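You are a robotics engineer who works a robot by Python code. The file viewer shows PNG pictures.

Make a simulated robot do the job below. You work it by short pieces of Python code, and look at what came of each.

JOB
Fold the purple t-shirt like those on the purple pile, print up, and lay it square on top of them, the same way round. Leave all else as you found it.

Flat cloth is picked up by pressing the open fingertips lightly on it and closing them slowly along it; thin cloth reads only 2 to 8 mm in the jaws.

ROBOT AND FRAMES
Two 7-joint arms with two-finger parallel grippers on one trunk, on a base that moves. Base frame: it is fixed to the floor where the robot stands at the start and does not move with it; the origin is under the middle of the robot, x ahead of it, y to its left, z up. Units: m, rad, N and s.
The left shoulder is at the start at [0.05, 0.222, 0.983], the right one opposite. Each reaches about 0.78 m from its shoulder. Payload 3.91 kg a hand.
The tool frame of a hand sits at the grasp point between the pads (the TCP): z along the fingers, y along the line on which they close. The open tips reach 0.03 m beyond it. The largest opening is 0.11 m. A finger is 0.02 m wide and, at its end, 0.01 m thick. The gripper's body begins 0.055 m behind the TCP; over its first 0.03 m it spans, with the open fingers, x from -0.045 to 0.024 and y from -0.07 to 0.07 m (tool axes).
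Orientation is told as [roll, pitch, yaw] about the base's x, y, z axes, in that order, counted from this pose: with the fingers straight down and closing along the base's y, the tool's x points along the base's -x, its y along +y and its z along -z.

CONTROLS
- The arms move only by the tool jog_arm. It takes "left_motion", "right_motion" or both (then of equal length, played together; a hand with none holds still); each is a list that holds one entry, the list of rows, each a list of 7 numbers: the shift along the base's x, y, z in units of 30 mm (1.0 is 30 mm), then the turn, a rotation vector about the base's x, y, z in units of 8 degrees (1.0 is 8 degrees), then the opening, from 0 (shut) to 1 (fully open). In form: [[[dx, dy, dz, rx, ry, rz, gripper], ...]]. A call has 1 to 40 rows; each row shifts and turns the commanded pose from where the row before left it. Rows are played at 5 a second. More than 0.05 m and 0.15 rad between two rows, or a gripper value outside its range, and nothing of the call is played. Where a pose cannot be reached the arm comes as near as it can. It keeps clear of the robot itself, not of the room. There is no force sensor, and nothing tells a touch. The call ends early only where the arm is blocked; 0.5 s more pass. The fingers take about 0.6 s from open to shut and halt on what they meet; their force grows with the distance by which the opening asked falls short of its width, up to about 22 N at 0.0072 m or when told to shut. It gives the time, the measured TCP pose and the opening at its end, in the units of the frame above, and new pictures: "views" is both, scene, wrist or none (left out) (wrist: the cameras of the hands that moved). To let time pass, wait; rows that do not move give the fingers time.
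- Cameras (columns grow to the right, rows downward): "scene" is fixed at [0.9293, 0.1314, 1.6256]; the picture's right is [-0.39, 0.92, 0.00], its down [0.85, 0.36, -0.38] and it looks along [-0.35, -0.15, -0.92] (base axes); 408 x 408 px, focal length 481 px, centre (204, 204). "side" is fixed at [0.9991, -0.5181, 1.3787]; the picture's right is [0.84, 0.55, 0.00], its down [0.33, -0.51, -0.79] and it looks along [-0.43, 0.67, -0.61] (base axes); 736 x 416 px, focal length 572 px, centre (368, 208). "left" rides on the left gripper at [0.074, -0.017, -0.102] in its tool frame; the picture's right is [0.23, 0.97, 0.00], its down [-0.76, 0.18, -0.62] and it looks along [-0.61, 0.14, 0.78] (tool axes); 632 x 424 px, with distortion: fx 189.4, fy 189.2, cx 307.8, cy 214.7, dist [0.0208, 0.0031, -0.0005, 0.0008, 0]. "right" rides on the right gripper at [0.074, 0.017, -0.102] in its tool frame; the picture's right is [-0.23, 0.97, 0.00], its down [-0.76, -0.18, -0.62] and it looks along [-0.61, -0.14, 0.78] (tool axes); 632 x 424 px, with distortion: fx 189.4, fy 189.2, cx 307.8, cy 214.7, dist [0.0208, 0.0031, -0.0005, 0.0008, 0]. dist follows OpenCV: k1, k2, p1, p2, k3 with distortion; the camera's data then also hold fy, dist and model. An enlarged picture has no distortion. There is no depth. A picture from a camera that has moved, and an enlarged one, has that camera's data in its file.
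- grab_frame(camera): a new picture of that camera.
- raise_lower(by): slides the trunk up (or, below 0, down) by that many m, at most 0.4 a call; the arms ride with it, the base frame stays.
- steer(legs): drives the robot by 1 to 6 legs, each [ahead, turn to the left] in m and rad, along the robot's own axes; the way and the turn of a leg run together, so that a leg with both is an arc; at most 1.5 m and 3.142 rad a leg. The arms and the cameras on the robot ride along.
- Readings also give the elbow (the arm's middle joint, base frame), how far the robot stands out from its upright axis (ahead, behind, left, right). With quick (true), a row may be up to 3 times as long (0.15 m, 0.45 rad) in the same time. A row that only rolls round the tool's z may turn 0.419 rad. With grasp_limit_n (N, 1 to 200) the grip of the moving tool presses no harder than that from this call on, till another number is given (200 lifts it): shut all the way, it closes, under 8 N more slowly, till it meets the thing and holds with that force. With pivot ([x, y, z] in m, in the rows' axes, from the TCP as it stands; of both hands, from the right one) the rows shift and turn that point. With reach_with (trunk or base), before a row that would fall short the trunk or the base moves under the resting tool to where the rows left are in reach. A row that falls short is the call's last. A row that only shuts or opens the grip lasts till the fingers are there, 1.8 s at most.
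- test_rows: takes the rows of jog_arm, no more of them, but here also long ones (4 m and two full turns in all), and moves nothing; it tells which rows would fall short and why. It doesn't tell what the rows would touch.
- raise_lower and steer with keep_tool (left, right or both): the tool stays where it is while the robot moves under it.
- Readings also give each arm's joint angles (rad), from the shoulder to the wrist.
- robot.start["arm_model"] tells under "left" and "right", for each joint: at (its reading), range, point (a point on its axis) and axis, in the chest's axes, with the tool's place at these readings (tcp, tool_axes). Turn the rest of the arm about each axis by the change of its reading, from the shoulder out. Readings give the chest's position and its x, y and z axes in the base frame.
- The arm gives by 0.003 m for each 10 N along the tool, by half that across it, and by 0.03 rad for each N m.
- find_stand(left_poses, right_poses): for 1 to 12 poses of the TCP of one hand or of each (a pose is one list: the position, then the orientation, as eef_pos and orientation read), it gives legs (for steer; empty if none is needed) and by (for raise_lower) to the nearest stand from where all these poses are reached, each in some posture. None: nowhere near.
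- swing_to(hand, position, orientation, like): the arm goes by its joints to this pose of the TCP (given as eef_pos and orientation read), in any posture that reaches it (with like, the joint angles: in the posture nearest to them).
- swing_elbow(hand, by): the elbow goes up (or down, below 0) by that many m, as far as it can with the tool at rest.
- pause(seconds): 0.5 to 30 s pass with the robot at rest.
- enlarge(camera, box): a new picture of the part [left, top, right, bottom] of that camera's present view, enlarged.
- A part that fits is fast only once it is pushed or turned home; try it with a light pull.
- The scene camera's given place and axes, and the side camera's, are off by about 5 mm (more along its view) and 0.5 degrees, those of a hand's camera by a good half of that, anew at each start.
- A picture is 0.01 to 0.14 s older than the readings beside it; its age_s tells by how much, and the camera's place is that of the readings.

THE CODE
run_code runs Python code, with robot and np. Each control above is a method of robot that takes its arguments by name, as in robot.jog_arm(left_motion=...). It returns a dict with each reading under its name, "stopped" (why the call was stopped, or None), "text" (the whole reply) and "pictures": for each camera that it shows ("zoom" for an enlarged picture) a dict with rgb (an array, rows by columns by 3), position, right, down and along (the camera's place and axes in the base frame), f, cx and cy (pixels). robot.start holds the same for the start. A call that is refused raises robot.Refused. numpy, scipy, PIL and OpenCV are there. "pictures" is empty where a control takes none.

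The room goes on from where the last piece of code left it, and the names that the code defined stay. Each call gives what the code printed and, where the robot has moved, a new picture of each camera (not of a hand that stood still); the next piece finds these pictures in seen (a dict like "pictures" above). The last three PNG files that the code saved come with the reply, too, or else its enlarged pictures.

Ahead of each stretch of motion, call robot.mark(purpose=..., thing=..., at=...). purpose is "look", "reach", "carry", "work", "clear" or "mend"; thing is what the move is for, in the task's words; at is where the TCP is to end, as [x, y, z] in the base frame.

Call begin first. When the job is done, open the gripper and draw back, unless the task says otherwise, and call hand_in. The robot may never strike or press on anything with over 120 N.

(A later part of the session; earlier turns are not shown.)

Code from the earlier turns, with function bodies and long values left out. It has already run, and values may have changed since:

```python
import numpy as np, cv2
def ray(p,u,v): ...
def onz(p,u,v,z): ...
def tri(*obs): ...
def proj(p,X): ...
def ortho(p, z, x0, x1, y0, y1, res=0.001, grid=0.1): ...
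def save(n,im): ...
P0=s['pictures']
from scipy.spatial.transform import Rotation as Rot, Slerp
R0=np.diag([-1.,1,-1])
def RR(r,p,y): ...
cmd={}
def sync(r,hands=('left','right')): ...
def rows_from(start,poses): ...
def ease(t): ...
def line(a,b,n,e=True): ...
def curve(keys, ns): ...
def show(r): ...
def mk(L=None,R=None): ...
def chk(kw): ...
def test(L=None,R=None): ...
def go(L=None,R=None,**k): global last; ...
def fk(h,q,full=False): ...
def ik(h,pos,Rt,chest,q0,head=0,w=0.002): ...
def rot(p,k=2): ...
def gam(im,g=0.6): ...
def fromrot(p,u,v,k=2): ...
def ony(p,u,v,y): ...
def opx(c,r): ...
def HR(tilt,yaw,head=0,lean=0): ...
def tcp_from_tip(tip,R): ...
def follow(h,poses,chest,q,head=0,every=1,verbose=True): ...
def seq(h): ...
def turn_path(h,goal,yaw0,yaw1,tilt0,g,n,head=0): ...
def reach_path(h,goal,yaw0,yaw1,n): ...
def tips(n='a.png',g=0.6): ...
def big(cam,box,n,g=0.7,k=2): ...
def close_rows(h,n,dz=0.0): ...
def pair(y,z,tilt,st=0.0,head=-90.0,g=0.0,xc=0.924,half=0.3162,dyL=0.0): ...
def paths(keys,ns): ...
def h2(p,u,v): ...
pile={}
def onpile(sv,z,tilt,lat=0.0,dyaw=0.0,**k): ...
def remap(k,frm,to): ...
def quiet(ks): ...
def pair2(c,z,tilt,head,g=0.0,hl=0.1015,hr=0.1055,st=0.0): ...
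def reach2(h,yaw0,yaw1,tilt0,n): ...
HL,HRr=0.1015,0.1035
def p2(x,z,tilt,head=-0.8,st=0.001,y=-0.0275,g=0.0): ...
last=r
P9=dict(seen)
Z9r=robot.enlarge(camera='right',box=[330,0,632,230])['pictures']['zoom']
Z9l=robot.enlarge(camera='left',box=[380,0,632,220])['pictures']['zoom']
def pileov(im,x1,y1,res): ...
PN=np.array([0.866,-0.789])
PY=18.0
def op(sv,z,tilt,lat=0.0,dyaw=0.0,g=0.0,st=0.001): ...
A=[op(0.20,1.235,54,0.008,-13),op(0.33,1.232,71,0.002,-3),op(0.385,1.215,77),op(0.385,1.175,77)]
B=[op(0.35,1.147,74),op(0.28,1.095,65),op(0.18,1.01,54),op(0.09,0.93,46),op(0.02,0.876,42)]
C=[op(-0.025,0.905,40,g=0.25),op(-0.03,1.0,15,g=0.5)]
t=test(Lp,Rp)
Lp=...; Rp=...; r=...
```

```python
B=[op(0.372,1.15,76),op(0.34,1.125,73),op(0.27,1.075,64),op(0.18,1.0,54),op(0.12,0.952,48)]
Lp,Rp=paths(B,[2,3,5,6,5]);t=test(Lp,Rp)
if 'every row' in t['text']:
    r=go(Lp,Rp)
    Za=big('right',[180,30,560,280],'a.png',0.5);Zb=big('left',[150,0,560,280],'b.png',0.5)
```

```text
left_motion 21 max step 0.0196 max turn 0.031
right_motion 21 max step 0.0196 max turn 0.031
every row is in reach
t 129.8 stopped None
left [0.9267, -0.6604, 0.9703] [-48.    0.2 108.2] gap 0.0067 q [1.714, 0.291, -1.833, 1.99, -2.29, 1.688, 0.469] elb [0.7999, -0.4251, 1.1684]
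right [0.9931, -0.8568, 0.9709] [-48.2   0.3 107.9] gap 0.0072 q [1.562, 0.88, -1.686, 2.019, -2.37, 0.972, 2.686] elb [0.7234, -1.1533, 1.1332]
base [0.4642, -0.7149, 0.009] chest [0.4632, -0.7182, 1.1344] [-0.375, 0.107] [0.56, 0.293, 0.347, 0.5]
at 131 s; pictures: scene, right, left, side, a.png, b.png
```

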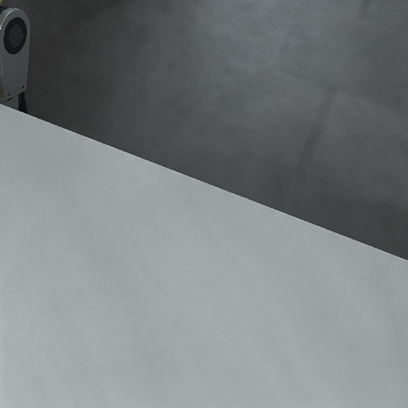

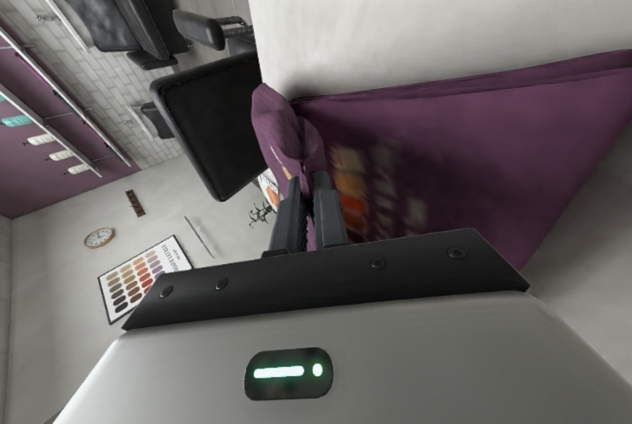

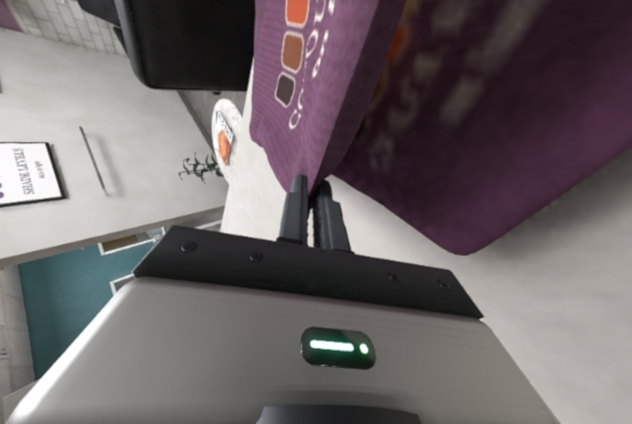

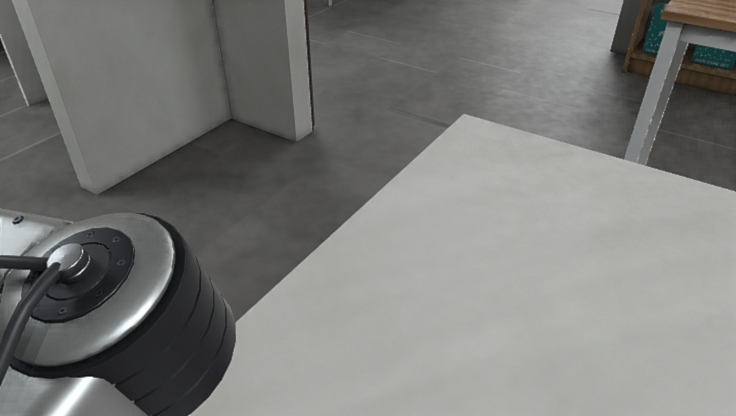

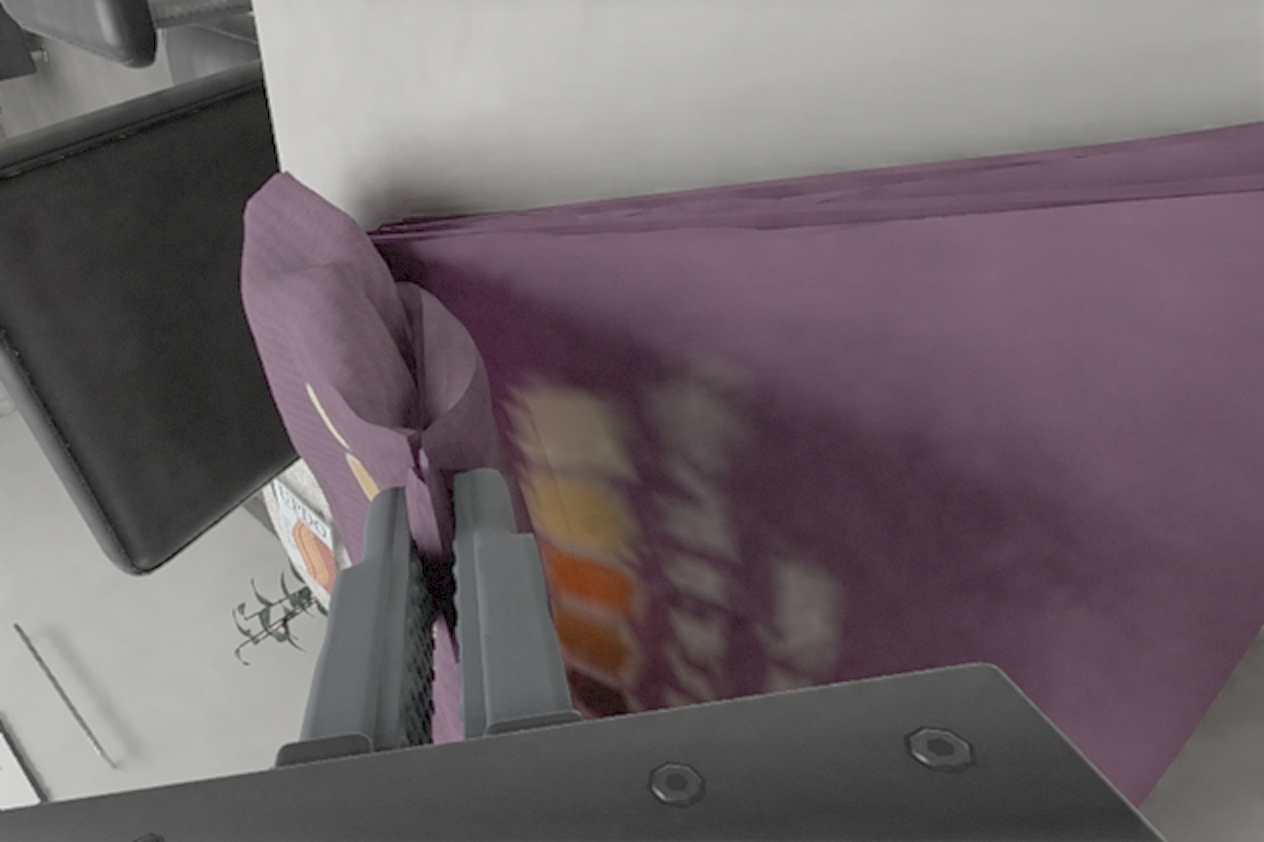

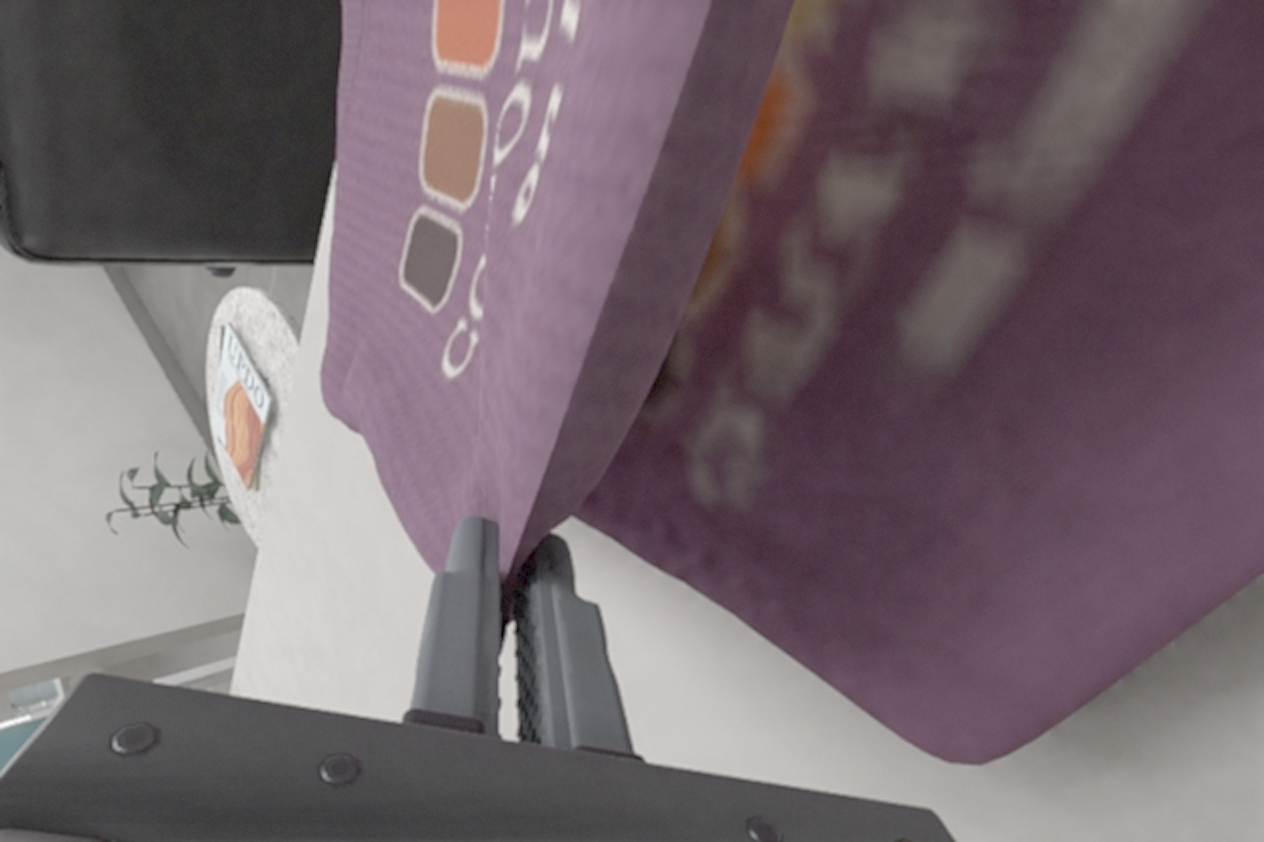

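```python
B=[op(0.07,0.912,45),op(0.024,0.879,42)]
Lp,Rp=paths(B,[4,5]);t=test(Lp,Rp)
if 'every row' in t['text']:
    r=go(Lp,Rp)
    Za=big('right',[150,40,480,260],'a.png',0.5);Zb=big('left',[120,0,500,250],'b.png',0.5)
```

```text
left_motion 9 max step 0.0173 max turn 0.013
right_motion 9 max step 0.0173 max turn 0.013
every row is in reach
t 133.5 stopped None
left [0.8394, -0.6895, 0.9004] [-42.1  -0.2 107.9] gap 0.0068 q [1.602, 0.133, -1.932, 2.105, -2.265, 1.759, 0.763] elb [0.8084, -0.4694, 1.1376]
right [0.902, -0.8861, 0.9021] [-42.2   0.1 108.1] gap 0.0072 q [1.414, 1.058, -1.768, 2.279, -2.553, 1.014, 2.796] elb [0.6791, -1.1873, 1.1056]
base [0.4642, -0.7149, 0.009] chest [0.4633, -0.7181, 1.1342] [-0.375, 0.107] [0.47, 0.293, 0.312, 0.533]
at 134 s; pictures: scene, right, left, side, a.png, b.png
```

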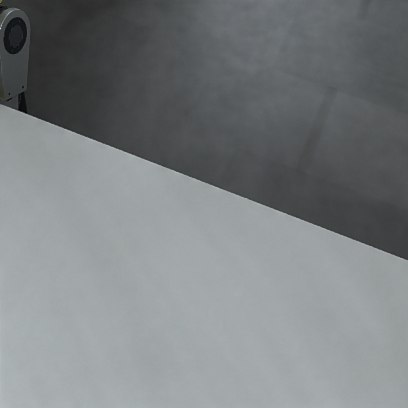

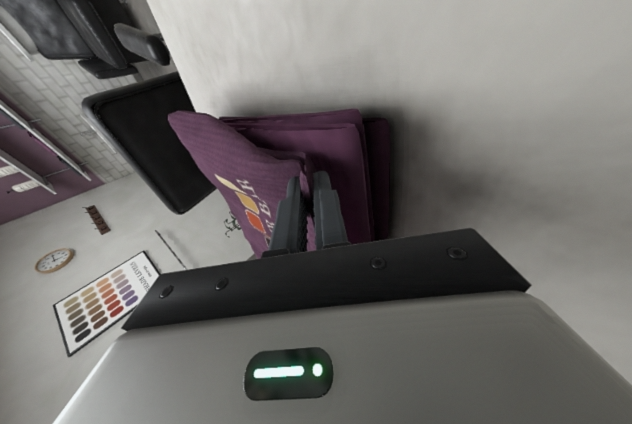

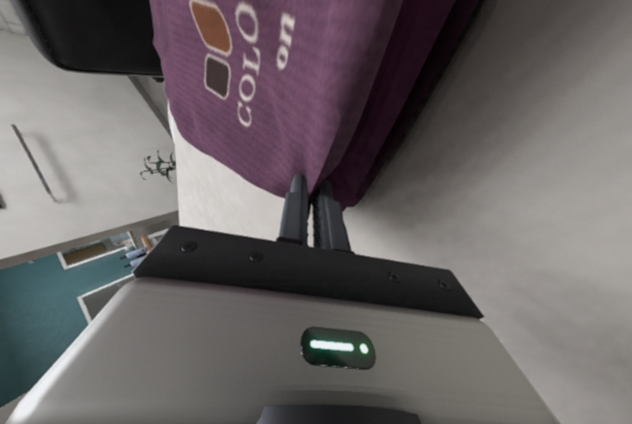

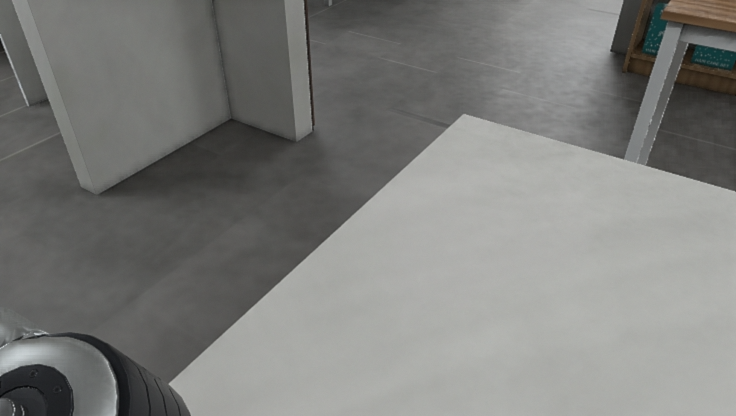

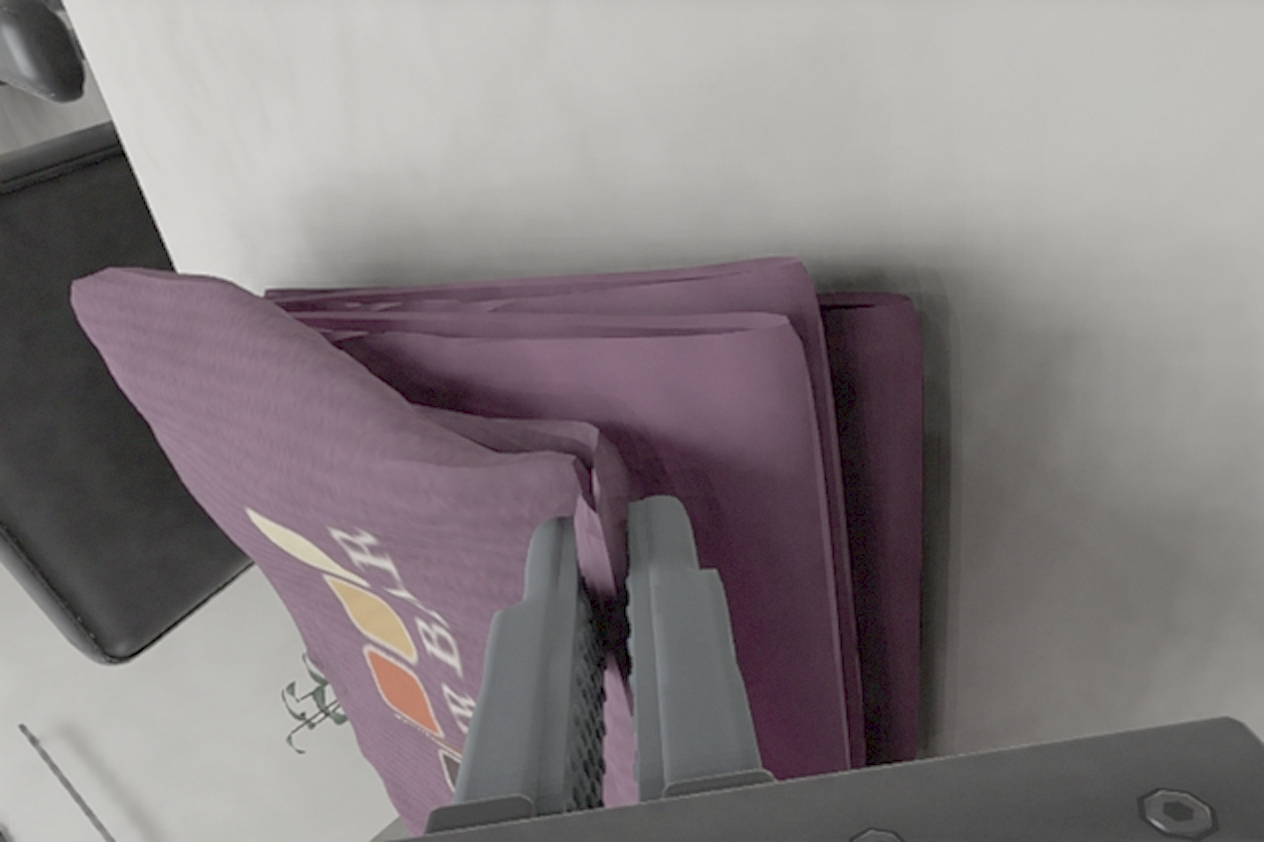

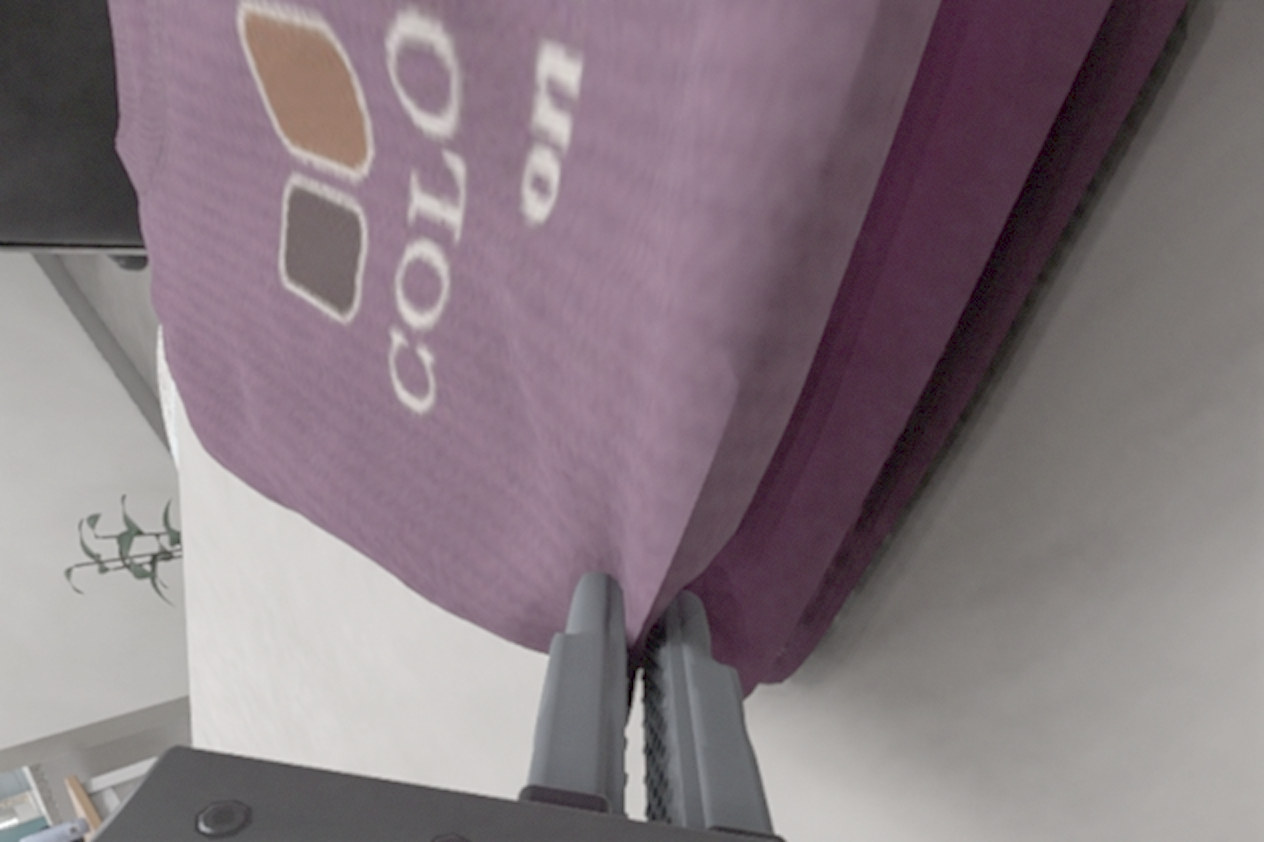

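```python
P10=dict(seen)
E=np.array([np.cos(np.radians(PY)),np.sin(np.radians(PY))]);Lt=np.array([-E[1],E[0]])
def pf(X): return np.array([(X[:2]-PN)@E,(X[:2]-PN)@Lt,X[2]]).round(4)
for k,v in pile.items(): print('pile',k,pf(v[0]))
for z in(0.86,0.875,0.89):
    print('z',z)
    for n,p,u,v in[('far R a',Za,72,285),('far R b',Za,110,268),('R edge',Za,240,288),('R edge2',Za,410,405),('R near',Za,575,455),('R near low',Za,597,428),('orange',Za,402,690),('cream',Za,285,538),('R letter',Za,355,545),('dark',Zb,323,248),('brown',Zb,305,90),('tipL',Zb,116,145),('L edge far',Zb,205,455),('L edge',Zb,400,580),('fold mid',Zb,930,40)]:
        print('  ',n,pf(onz(p,u/2,v/2,z)))
print('pile top near R',pf(onz(Za,795/2,325/2,.848)),'mid',pf(onz(Za,800/2,260/2,.828)),'bottom',pf(onz(Za,915/2,296/2,.808)),'pile near L',pf(onz(Zb,750/2,690/2,.848)))
```

```text
pile tipL [0.3484 0.0805 0.8439]
pile tipR [ 0.3517 -0.0636  0.8446]
pile farR [ 0.3164 -0.1222  0.8563]
pile nearL [0.0052 0.1349 0.8507]
pile nearR [ 0.0019 -0.1371  0.8475]
pile farL [0.3143 0.1367 0.8552]
pile orange [0.1701 0.004  0.8509]
z 0.86
   far R a [ 0.3624 -0.1607  0.86  ]
   far R b [ 0.2955 -0.1645  0.86  ]
   R edge [ 0.1834 -0.1532  0.86  ]
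   R edge2 [ 0.1108 -0.1208  0.86  ]
   R near [ 0.0483 -0.1132  0.86  ]
   R near low [ 0.0389 -0.1204  0.86  ]
   orange [0.2253 0.0318 0.86  ]
   cream [ 0.27   -0.0463  0.86  ]
   R letter [ 0.1941 -0.0586  0.86  ]
   dark [0.187  0.0638 0.86  ]
   brown [0.1926 0.0267 0.86  ]
   tipL [0.3551 0.0618 0.86  ]
   L edge far [0.3156 0.1793 0.86  ]
   L edge [0.1422 0.1612 0.86  ]
   fold mid [0.0096 0.0014 0.86  ]
z 0.875
   far R a [ 0.2994 -0.163   0.875 ]
   far R b [ 0.2421 -0.1662  0.875 ]
   R edge [ 0.1461 -0.1566  0.875 ]
   R edge2 [ 0.0839 -0.1288  0.875 ]
   R near [ 0.0304 -0.1223  0.875 ]
   R near low [ 0.0224 -0.1285  0.875 ]
   orange [0.1819 0.0019 0.875 ]
   cream [ 0.2202 -0.065   0.875 ]
   R letter [ 0.1552 -0.0755  0.875 ]
   dark [0.159  0.0597 0.875 ]
   brown [0.1639 0.0269 0.875 ]
   tipL [0.3073 0.0579 0.875 ]
   L edge far [0.2725 0.1617 0.875 ]
   L edge [0.1195 0.1457 0.875 ]
   fold mid [0.0024 0.0046 0.875 ]
z 0.89
   far R a [ 0.2363 -0.1652  0.89  ]
   far R b [ 0.1886 -0.1679  0.89  ]
   R edge [ 0.1087 -0.1599  0.89  ]
   R edge2 [ 0.057  -0.1368  0.89  ]
   R near [ 0.0125 -0.1314  0.89  ]
   R near low [ 0.0058 -0.1365  0.89  ]
   orange [ 0.1386 -0.0281  0.89  ]
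   cream [ 0.1704 -0.0837  0.89  ]
   R letter [ 0.1163 -0.0925  0.89  ]
   dark [0.1309 0.0556 0.89  ]
   brown [0.1352 0.0272 0.89  ]
   tipL [0.2596 0.0541 0.89  ]
   L edge far [0.2293 0.144  0.89  ]
   L edge [0.0967 0.1301 0.89  ]
   fold mid [-0.0049  0.0079  0.89  ]
pile top near R [-0.0031 -0.1372  0.848 ] mid [ 0.0075 -0.1422  0.828 ] bottom [-0.0058 -0.1292  0.808 ] pile near L [-0.0008  0.1223  0.848 ]
at 134 s; pictures: none, as the robot has not moved
```

```python
g1=0.24
C=[op(0.023,0.882,42,g=g1),op(0.021,0.884,42,g=g1),op(-0.025,0.915,38,g=g1),op(-0.015,1.0,22,lat=-0.02,g=0.7),op(0.06,1.12,14,lat=-0.07,g=0.9)]
Lp,Rp=paths(C,[2,2,4,4,6]);t=test(Lp,Rp)
if 'every row' in t['text']:
    robot.mark(purpose='clear',thing='folded purple t-shirt',at=[0.97,-0.94,1.15])
    r=go(Lp,Rp)
```

```text
left_motion 18 max step 0.028 max turn 0.07
right_motion 18 max step 0.028 max turn 0.07
every row is in reach
t 137.6 stopped None
left [0.9051, -0.7397, 1.1506] [-14.1  -0.1 107.9] gap 0.0998 q [2.047, 0.086, -1.506, 1.36, -1.372, 1.773, 0.016] elb [0.7757, -0.4871, 1.2706]
right [0.9708, -0.9385, 1.1481] [-13.9   0.  108.5] gap 0.0995 q [1.977, 0.77, -1.504, 1.494, -1.403, 1.719, 2.016] elb [0.7291, -1.1314, 1.2255]
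base [0.4642, -0.7149, 0.009] chest [0.4637, -0.7181, 1.1336] [-0.375, 0.107] [0.569, 0.293, 0.293, 0.479]
at 138 s; pictures: scene, right, left, side
```

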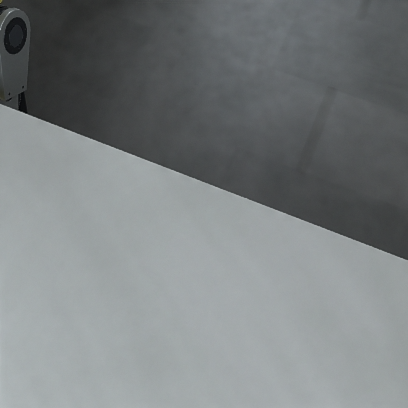

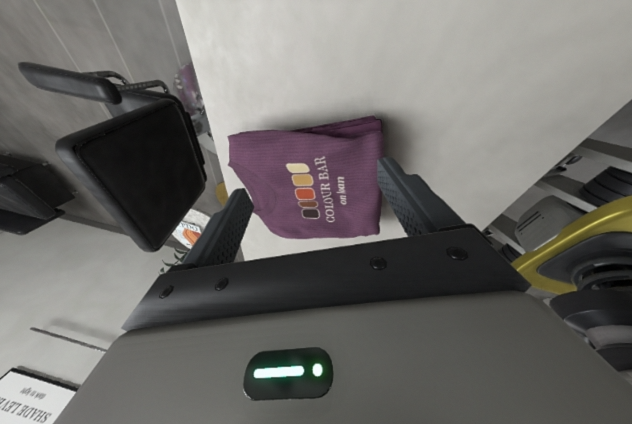

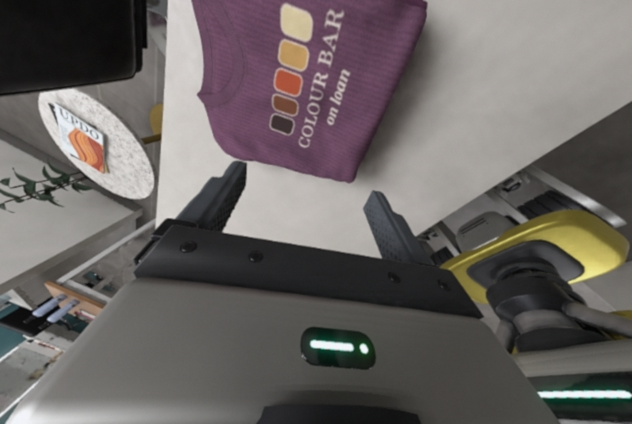

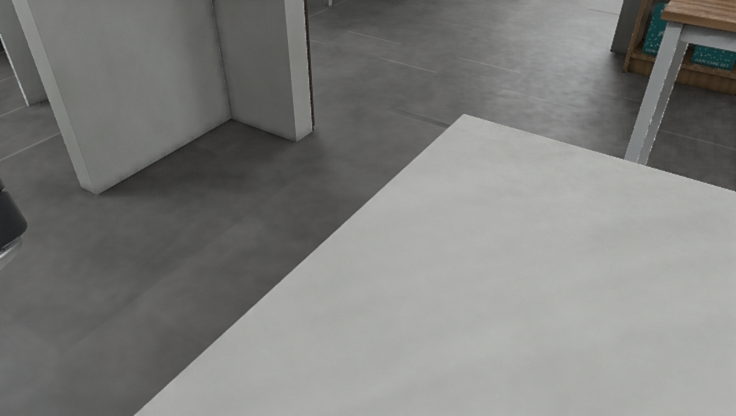

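```python
P11=dict(seen)
Zr=big('right',[205,100,405,250],'a.png',0.65)
Zl=big('left',[170,0,450,200],'b.png',0.65)
def pileview(p,z,res=0.0006):
    ss=np.arange(0.42,-0.07,-res);ll=np.arange(0.23,-0.23,-res);S,L=np.meshgrid(ss,ll,indexing='ij')
    XY=PN+S[...,None]*E+L[...,None]*Lt
    uv=proj(p,np.c_[XY.reshape(-1,2),np.full(S.size,z)]).reshape(S.shape+(2,)).astype(np.float32)
    im=gam(cv2.remap(p['rgb'],uv[...,0],uv[...,1],cv2.INTER_CUBIC),.7)
    px=lambda s_,l_:(int(round((0.23-l_)/res)),int(round((0.42-s_)/res)))
    for a in np.arange(-0.05,0.41,0.05): cv2.putText(im,'%.2f'%a,(2,px(a,0)[1]+4),0,0.45,(255,255,0),1);cv2.line(im,(42,px(a,0)[1]),(55,px(a,0)[1]),(255,255,0),1)
    for a in np.arange(-0.2,0.21,0.05): cv2.putText(im,'%.2f'%a,(px(0,a)[0]-18,12),0,0.45,(255,255,0),1);cv2.line(im,(px(0,a)[0],16),(px(0,a)[0],28),(255,255,0),1)
    cv2.polylines(im,[np.array([px(*q) for q in[(0,0.135),(0,-0.137),(0.318,-0.13),(0.35,-0.066),(0.348,0.08),(0.314,0.137)]])],True,(0,255,0),1)
    return im
save('c.png',np.hstack([pileview(Zl,0.878),pileview(Zr,0.878)]))
```

```text
at 138 s; pictures: a.png, b.png, c.png
```

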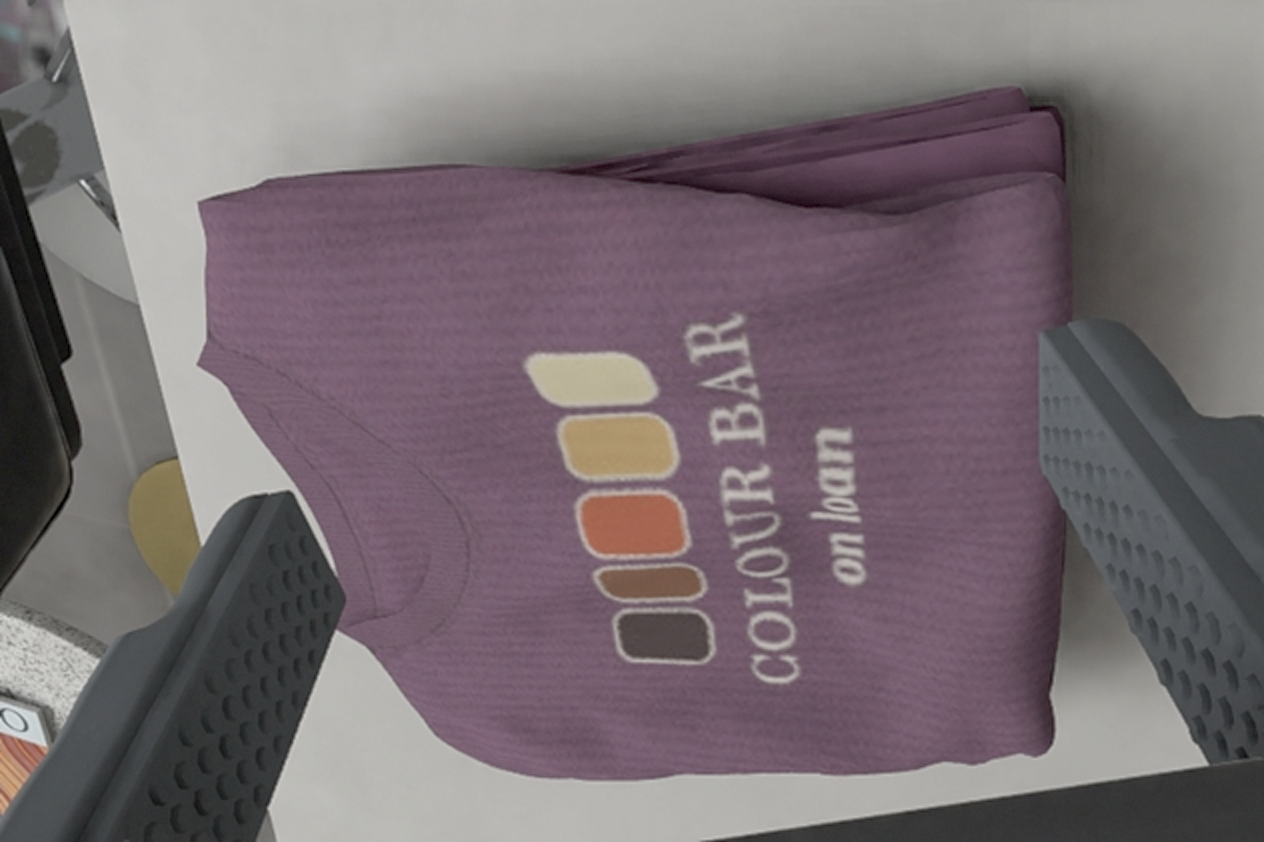

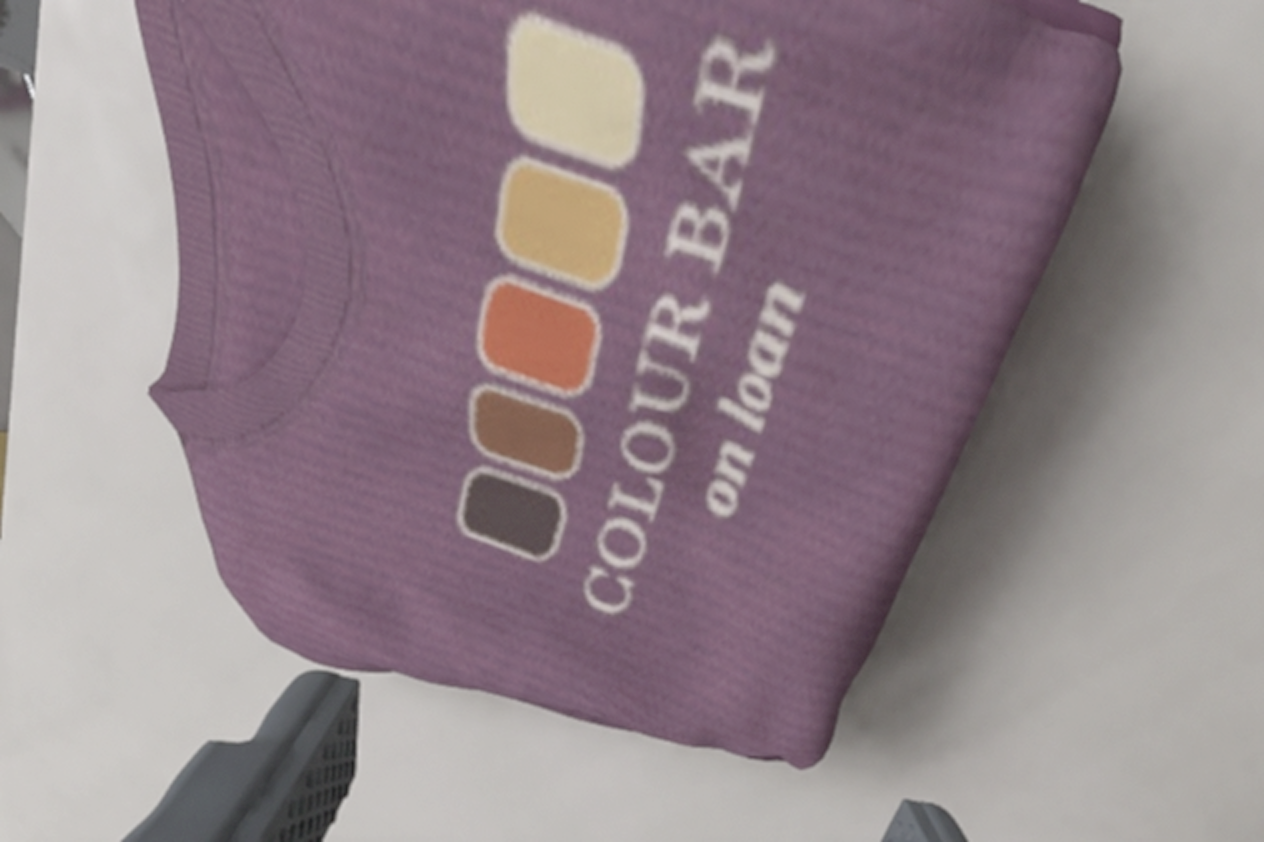

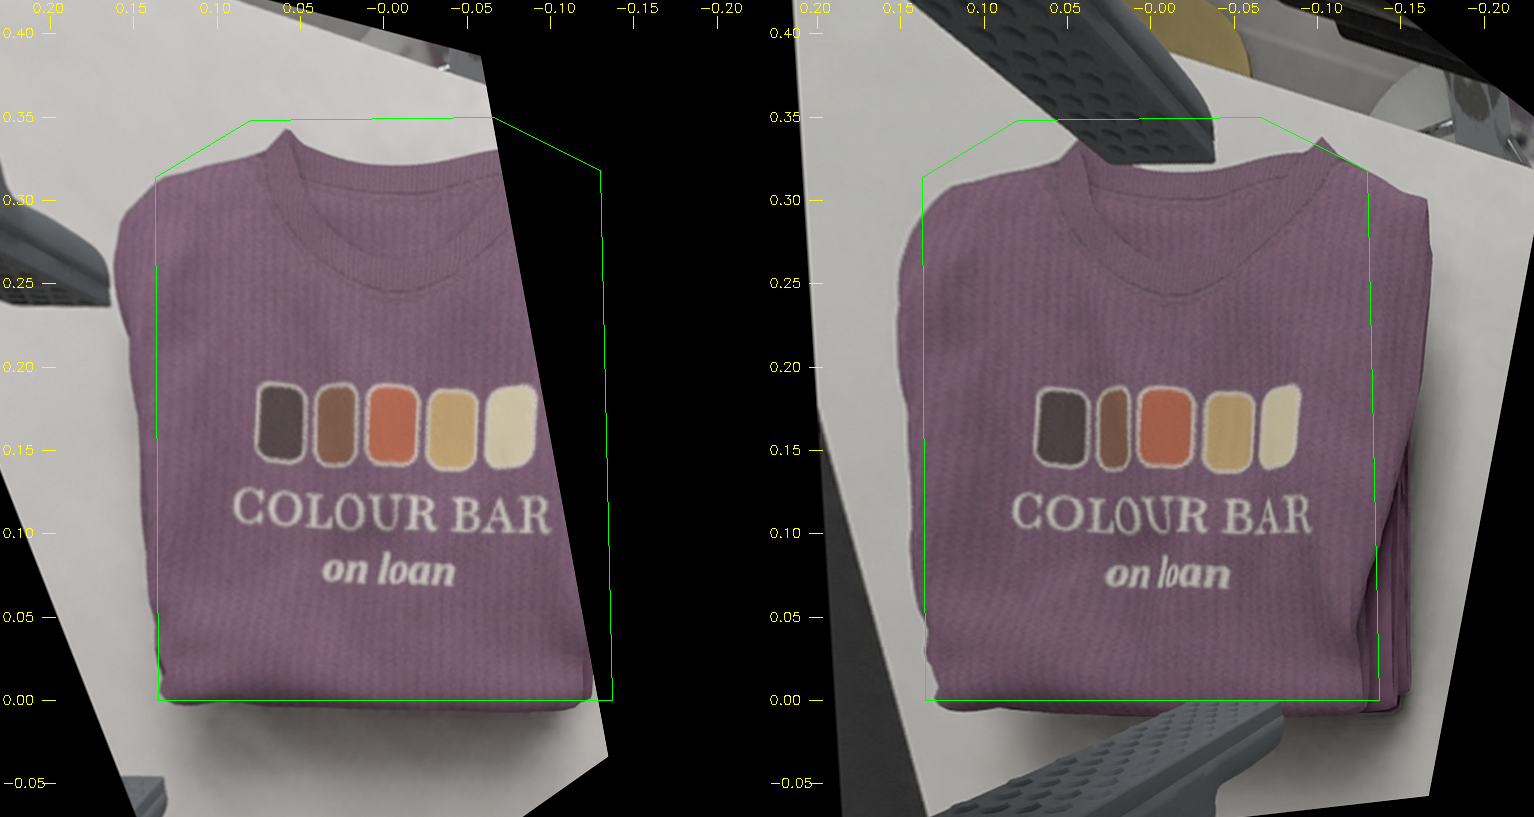

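```python
for n,a,b in[('orange',(633,525),(539,335)),('dark',(664,636),(511,513)),('cream',(592,378),(575,90)),('yellow',(618,446),(562,223)),('brown',(650,583),(526,431)),('neck front',(468,545),(350,275)),('o of on',(849,570),(722,500)),('near L',(1040,752),(806,766)),('L bulge',(540,775),(310,660)),('near R',(1062,185),(1118,55))]:
    X,e=tri(h2(Zr,*a),h2(Zl,*b));print(n,pf(X),e)
print('R corner',pf(onz(Zr,100,101,.865)),pf(onz(Zr,135,90,.86)),pf(onz(Zr,230,83,.865)),'tipR',pf(onz(Zr,98,181,.862)),'tipL',pf(onz(Zl,74,195,.862)))
```

```text
orange [ 0.1655 -0.0056  0.8736] [0.0005, 0.0005]
dark [0.1698 0.0649 0.8641] [0.001, 0.001]
cream [ 0.1638 -0.0771  0.8773] [0.0001, 0.0001]
yellow [ 0.1645 -0.0416  0.8683] [0.0002, 0.0002]
brown [0.1671 0.0297 0.8685] [0.0005, 0.0005]
neck front [ 0.2404 -0.0076  0.8852] [0.0007, 0.0007]
o of on [0.0785 0.0349 0.8575] [0.0006, 0.0006]
near L [0.0003 0.1369 0.8678] [0.0016, 0.0016]
L bulge [0.2719 0.1722 0.8582] [0.003, 0.003]
near R [-0.0055 -0.1201  0.8628] [0.0019, 0.0019]
R corner [ 0.3098 -0.1623  0.865 ] [ 0.2787 -0.1643  0.86  ] [ 0.1966 -0.1583  0.865 ] tipR [ 0.3518 -0.0973  0.862 ] tipL [0.3551 0.0617 0.862 ]
at 138 s; pictures: none, as the robot has not moved
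```

```python
E3=np.r_[E,0];L3=np.r_[Lt,0];Z3=np.array([0,0,1.]);M3=np.stack([E3,L3,Z3],1)
def W(s_,l_,z): return np.r_[PN+s_*E+l_*Lt,z]
def toolR(d,m,sign=1):
    d=M3@np.array(d,float);d/=np.linalg.norm(d);m=M3@np.array(m,float);y=sign*(m-(m@d)*d);y/=np.linalg.norm(y)
    return Rot.from_matrix(np.stack([np.cross(y,d),y,d],1)@R0.T)
def P(h,s_,l_,z,d,m,g,back=0.0):
    R=toolR(d,m,SG[h]);return [tcp_from_tip(W(s_,l_,z),R)-back*R.apply([0,0,-1]),R,g]
D0={'left':(0.45,-0.7,-0.55),'right':(0.75,0.45,-0.48)}
def flip_keys(h):
    sg=1 if h=='left' else -1;l0=0.153 if sg>0 else -0.146;s0=0.265 if sg>0 else 0.28;f=s0/0.27
    return [P(h,s0,l0,0.862,D0[h],(0,0,1),0.5,0.07),P(h,s0,l0,0.862,D0[h],(0,0,1),0.5),
      P(h,0.20*f,l0,0.862+0.11*f,(0.45,-sg*0.7,-0.55),(-0.5,0,0.85),0),
      P(h,0.10*f,l0,0.862+0.20*f,(0.3,-sg*0.8,-0.5),(-0.9,0,0.4),0),
      P(h,0.0,l0,0.862+0.235*f,(0.25,-sg*0.8,-0.55),(-1,0,0),0),
      P(h,-0.07*f,l0,0.862+0.17*f,(0.25,-sg*0.8,-0.55),(-0.9,0,-0.4),0)],[
      P(h,-0.07*f,l0,0.862+0.17*f,(0.25,-sg*0.8,-0.55),(-0.9,0,-0.4),0),
      P(h,-0.16*f,l0,0.93,(0.15,-sg*0.75,-0.65),(-0.6,0,-0.8),0),
      P(h,-0.245*f,l0,0.825,(0.05,-sg*0.7,-0.7),(0,0,-1),0)]
now=last['robot x, y, heading'];back=[now[0]-0.22,now[1],now[2]]
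for h in('left','right'):
  for sgn in(1,-1):
    SG={h:sgn};a,b=flip_keys(h);print(h,sgn,'turn from now',np.degrees((a[0][1]*cmd[h][1].inv()).magnitude()).round(),'camera side',(M3.T@a[0][1].apply([-1,0,0])).round(2))
    q=np.array(last[h+'_joint angles']);q=follow(h,line(cmd[h],a[0],6),last['chest position'],q,now[2],verbose=False)
    q=follow(h,a,last['chest position'],q,now[2]);q=follow(h,b,[back[0],back[1],1.133],q,now[2])
```

```text
left 1 turn from now 134.0 camera side [0.84 0.54 0.  ]
0 [ 1.006 -0.509  0.917] [ 1.22  1.09 -1.49  1.79 -1.83  0.39  1.63] 0.0 elbow [0.2  0.48 1.08]
1 [ 1.051 -0.546  0.879] [ 1.18  0.86 -1.51  1.55 -1.86  0.35  1.62] 0.0 elbow [0.24 0.44 1.06]
2 [ 0.986 -0.567  0.987] [ 1.4   1.04 -1.5   1.98 -2.06  0.59  1.38] 0.0 elbow [0.22 0.47 1.11]
3 [ 0.896 -0.593  1.073] [ 1.56  1.19 -1.42  2.26 -1.71  0.66  0.48] 0.0001 elbow [0.18 0.49 1.14]
4 [ 0.804 -0.623  1.109] [ 1.73  1.21 -1.34  2.51 -1.64  0.84  0.34] 0.0024 elbow [0.17 0.49 1.16]
5 [ 0.739 -0.644  1.045] [ 1.81  1.13 -1.63  2.51 -1.61  0.72 -0.08] 0.0612 elbow [0.19 0.48 1.17]
0 [ 0.739 -0.644  1.045] [ 1.7   0.89 -1.67  1.98 -1.68  0.56 -0.29] 0.0 elbow [0.25 0.44 1.16]
1 [ 0.658 -0.672  0.949] [ 1.55  0.87 -1.78  2.18 -2.08  0.58 -0.38] 0.0 elbow [0.26 0.44 1.13]
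2 [ 0.582 -0.698  0.846] [ 1.4   0.73 -2.01  2.22 -2.59  0.55 -0.78] 0.0 elbow [0.28 0.41 1.09]
left -1 turn from now 70.0 camera side [-0.84 -0.54  0.  ]
0 [ 1.006 -0.509  0.917] [ 1.62  1.05 -2.01  1.79 -1.86  0.2  -1.33] 0.0 elbow [0.21 0.47 1.13]
1 [ 1.051 -0.546  0.879] [ 1.48  0.83 -1.94  1.55 -1.91  0.15 -1.27] 0.0 elbow [0.26 0.43 1.11]
2 [ 0.986 -0.567  0.987] [ 1.77  1.   -1.97  1.98 -2.12  0.41 -1.55] 0.0 elbow [0.22 0.46 1.16]
3 [ 0.896 -0.593  1.073] [ 1.98  1.18 -1.88  2.26 -1.68  0.5  -2.62] 0.0001 elbow [0.17 0.49 1.18]
4 [ 0.804 -0.623  1.109] [ 2.16  1.21 -1.79  2.51 -1.61  0.69 -2.79] 0.0024 elbow [0.16 0.49 1.2 ]
5 [ 0.739 -0.644  1.045] [ 2.65  0.79 -2.57  2.51 -1.66  0.13 -3.  ] 0.0617 elbow [0.17 0.43 1.32]
0 [ 0.739 -0.644  1.045] [ 2.38  0.57 -2.57  1.98 -2.06 -0.07 -2.67] 0.0004 elbow [0.24 0.37 1.31]
1 [ 0.658 -0.672  0.949] [ 2.05  0.67 -2.36  2.18 -2.53  0.25 -2.82] 0.0001 elbow [0.27 0.4  1.23]
2 [ 0.582 -0.698  0.846] [ 1.97  0.27 -2.49  2.22 -2.86  0.43 -3.  ] 0.0372 elbow [0.32 0.29 1.23]
right 1 turn from now 156.0 camera side [-0.51  0.86 -0.  ]
0 [ 1.12  -0.907  0.91 ] [ 1.63  0.64 -2.22  1.1   0.25  0.44  3.  ] 0.0 elbow [ 0.3  -0.39  1.14]
1 [ 1.16  -0.861  0.876] [ 1.48  0.38 -2.22  0.72  0.34  0.53  3.  ] 0.0 elbow [ 0.33 -0.32  1.1 ]
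2 [ 1.102 -0.888  0.993] [ 1.75  0.5  -2.26  0.78  0.04  1.08  2.47] 0.0 elbow [ 0.32 -0.35  1.17]
3 [ 1.009 -0.922  1.085] [ 1.97  0.82 -2.12  1.18 -0.18  1.24  1.85] 0.0 elbow [ 0.25 -0.43  1.21]
4 [ 0.911 -0.953  1.122] [ 2.17  1.14 -2.06  1.57 -0.39  1.3   1.66] 0.0 elbow [ 0.17 -0.49  1.2 ]
5 [ 0.842 -0.975  1.055] [ 2.13  1.43 -2.09  1.86 -0.54  1.24  1.3 ] 0.0 elbow [ 0.1  -0.51  1.16]
0 [ 0.842 -0.975  1.055] [ 1.68  0.53 -1.89  0.38 -0.31  1.71  0.96] 0.0004 elbow [ 0.32 -0.36  1.16]
1 [ 0.756 -1.002  0.949] [ 1.63  0.93 -1.91  1.07 -0.52  1.41  0.53] 0.0 elbow [ 0.24 -0.45  1.14]
2 [ 0.675 -1.027  0.846] [ 1.42  1.1  -1.88  1.3  -0.68  1.28 -0.35] 0.0 elbow [ 0.2  -0.48  1.1 ]
right -1 turn from now 56.0 camera side [ 0.51 -0.86  0.  ]
0 [ 1.12  -0.907  0.91 ] [ 1.09  0.69 -1.15  1.1  -1.15  0.64  0.63] 0.0 elbow [ 0.27 -0.4   1.03]
1 [ 1.16  -0.861  0.876] [ 1.11  0.41 -1.11  0.72 -1.11  0.67  0.44] 0.0 elbow [ 0.31 -0.33  1.02]
2 [ 1.102 -0.888  0.993] [ 1.31  0.53 -1.05  0.78 -1.09  1.27 -0.31] 0.0 elbow [ 0.31 -0.36  1.08]
3 [ 1.009 -0.922  1.085] [ 1.29  0.79 -0.88  1.18 -0.99  1.51 -0.89] 0.0 elbow [ 0.27 -0.42  1.09]
4 [ 0.911 -0.953  1.122] [ 1.21  1.06 -0.74  1.57 -0.88  1.56 -1.12] 0.0 elbow [ 0.2  -0.47  1.09]
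5 [ 0.842 -0.975  1.055] [ 0.93  1.41 -0.78  1.86 -0.71  1.34 -1.7 ] 0.0 elbow [ 0.11 -0.51  1.11]
0 [ 0.842 -0.975  1.055] [ 1.52  0.52 -1.07  0.38 -1.03  1.8  -2.07] 0.0004 elbow [ 0.32 -0.35  1.13]
1 [ 0.756 -1.002  0.949] [ 1.16  0.9  -1.05  1.07 -1.02  1.61 -2.4 ] 0.0 elbow [ 0.24 -0.44  1.06]
2 [ 0.675 -1.027  0.846] [ 0.46  0.78 -0.21  1.44 -1.57  1.83 -3.  ] 0.0326 elbow [ 0.16 -0.43  0.95]
at 138 s; pictures: none, as the robot has not moved
```

```python
SG={'left':1,'right':-1}
pre={h:flip_keys(h)[0][0] for h in SG}
def arc(h,goal,n,lift=0.0):
    out=line(cmd[h],goal,n)
    for i,o in enumerate(out):
        t=(i+1)/n;o[0][2]+=lift*np.sin(np.pi*t);o[2]=cmd[h][2]+(goal[2]-cmd[h][2])*min(1,(i+1)/5)
    return out
Lp=arc('left',pre['left'],21,0.04);Rp=arc('right',pre['right'],21,0.04);t=test(Lp,Rp)
if 'every row' in t['text']:
    robot.mark(purpose='mend',thing='purple t-shirt: side flaps slid out at the shoulders',at=[1.05,-0.546,0.88])
    r=go(Lp,Rp)
    Za=big('right',[170,60,470,260],'a.png',0.55);Zb=big('left',[170,60,470,260],'b.png',0.55)
```

```text
left_motion 21 max step 0.0213 max turn 0.139
right_motion 21 max step 0.0183 max turn 0.058
every row is in reach
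t 142.2 stopped None
left [1.0069, -0.5095, 0.9165] [  56.4   -0.2 -129.3] gap 0.0556 q [1.236, 1.082, -1.511, 1.784, -1.826, 0.389, 1.632] elb [0.6561, -0.2421, 1.0825]
right [1.1207, -0.907, 0.9123] [-61.4   0.2 138.7] gap 0.0555 q [1.112, 0.702, -1.185, 1.103, -1.121, 0.62, 0.627] elb [0.7369, -1.1152, 1.0343]
base [0.4642, -0.7149, 0.009] chest [0.4637, -0.7181, 1.1335] [-0.375, 0.107] [0.691, 0.293, 0.539, 0.468]
at 142 s; pictures: scene, right, left, side, a.png, b.png
```

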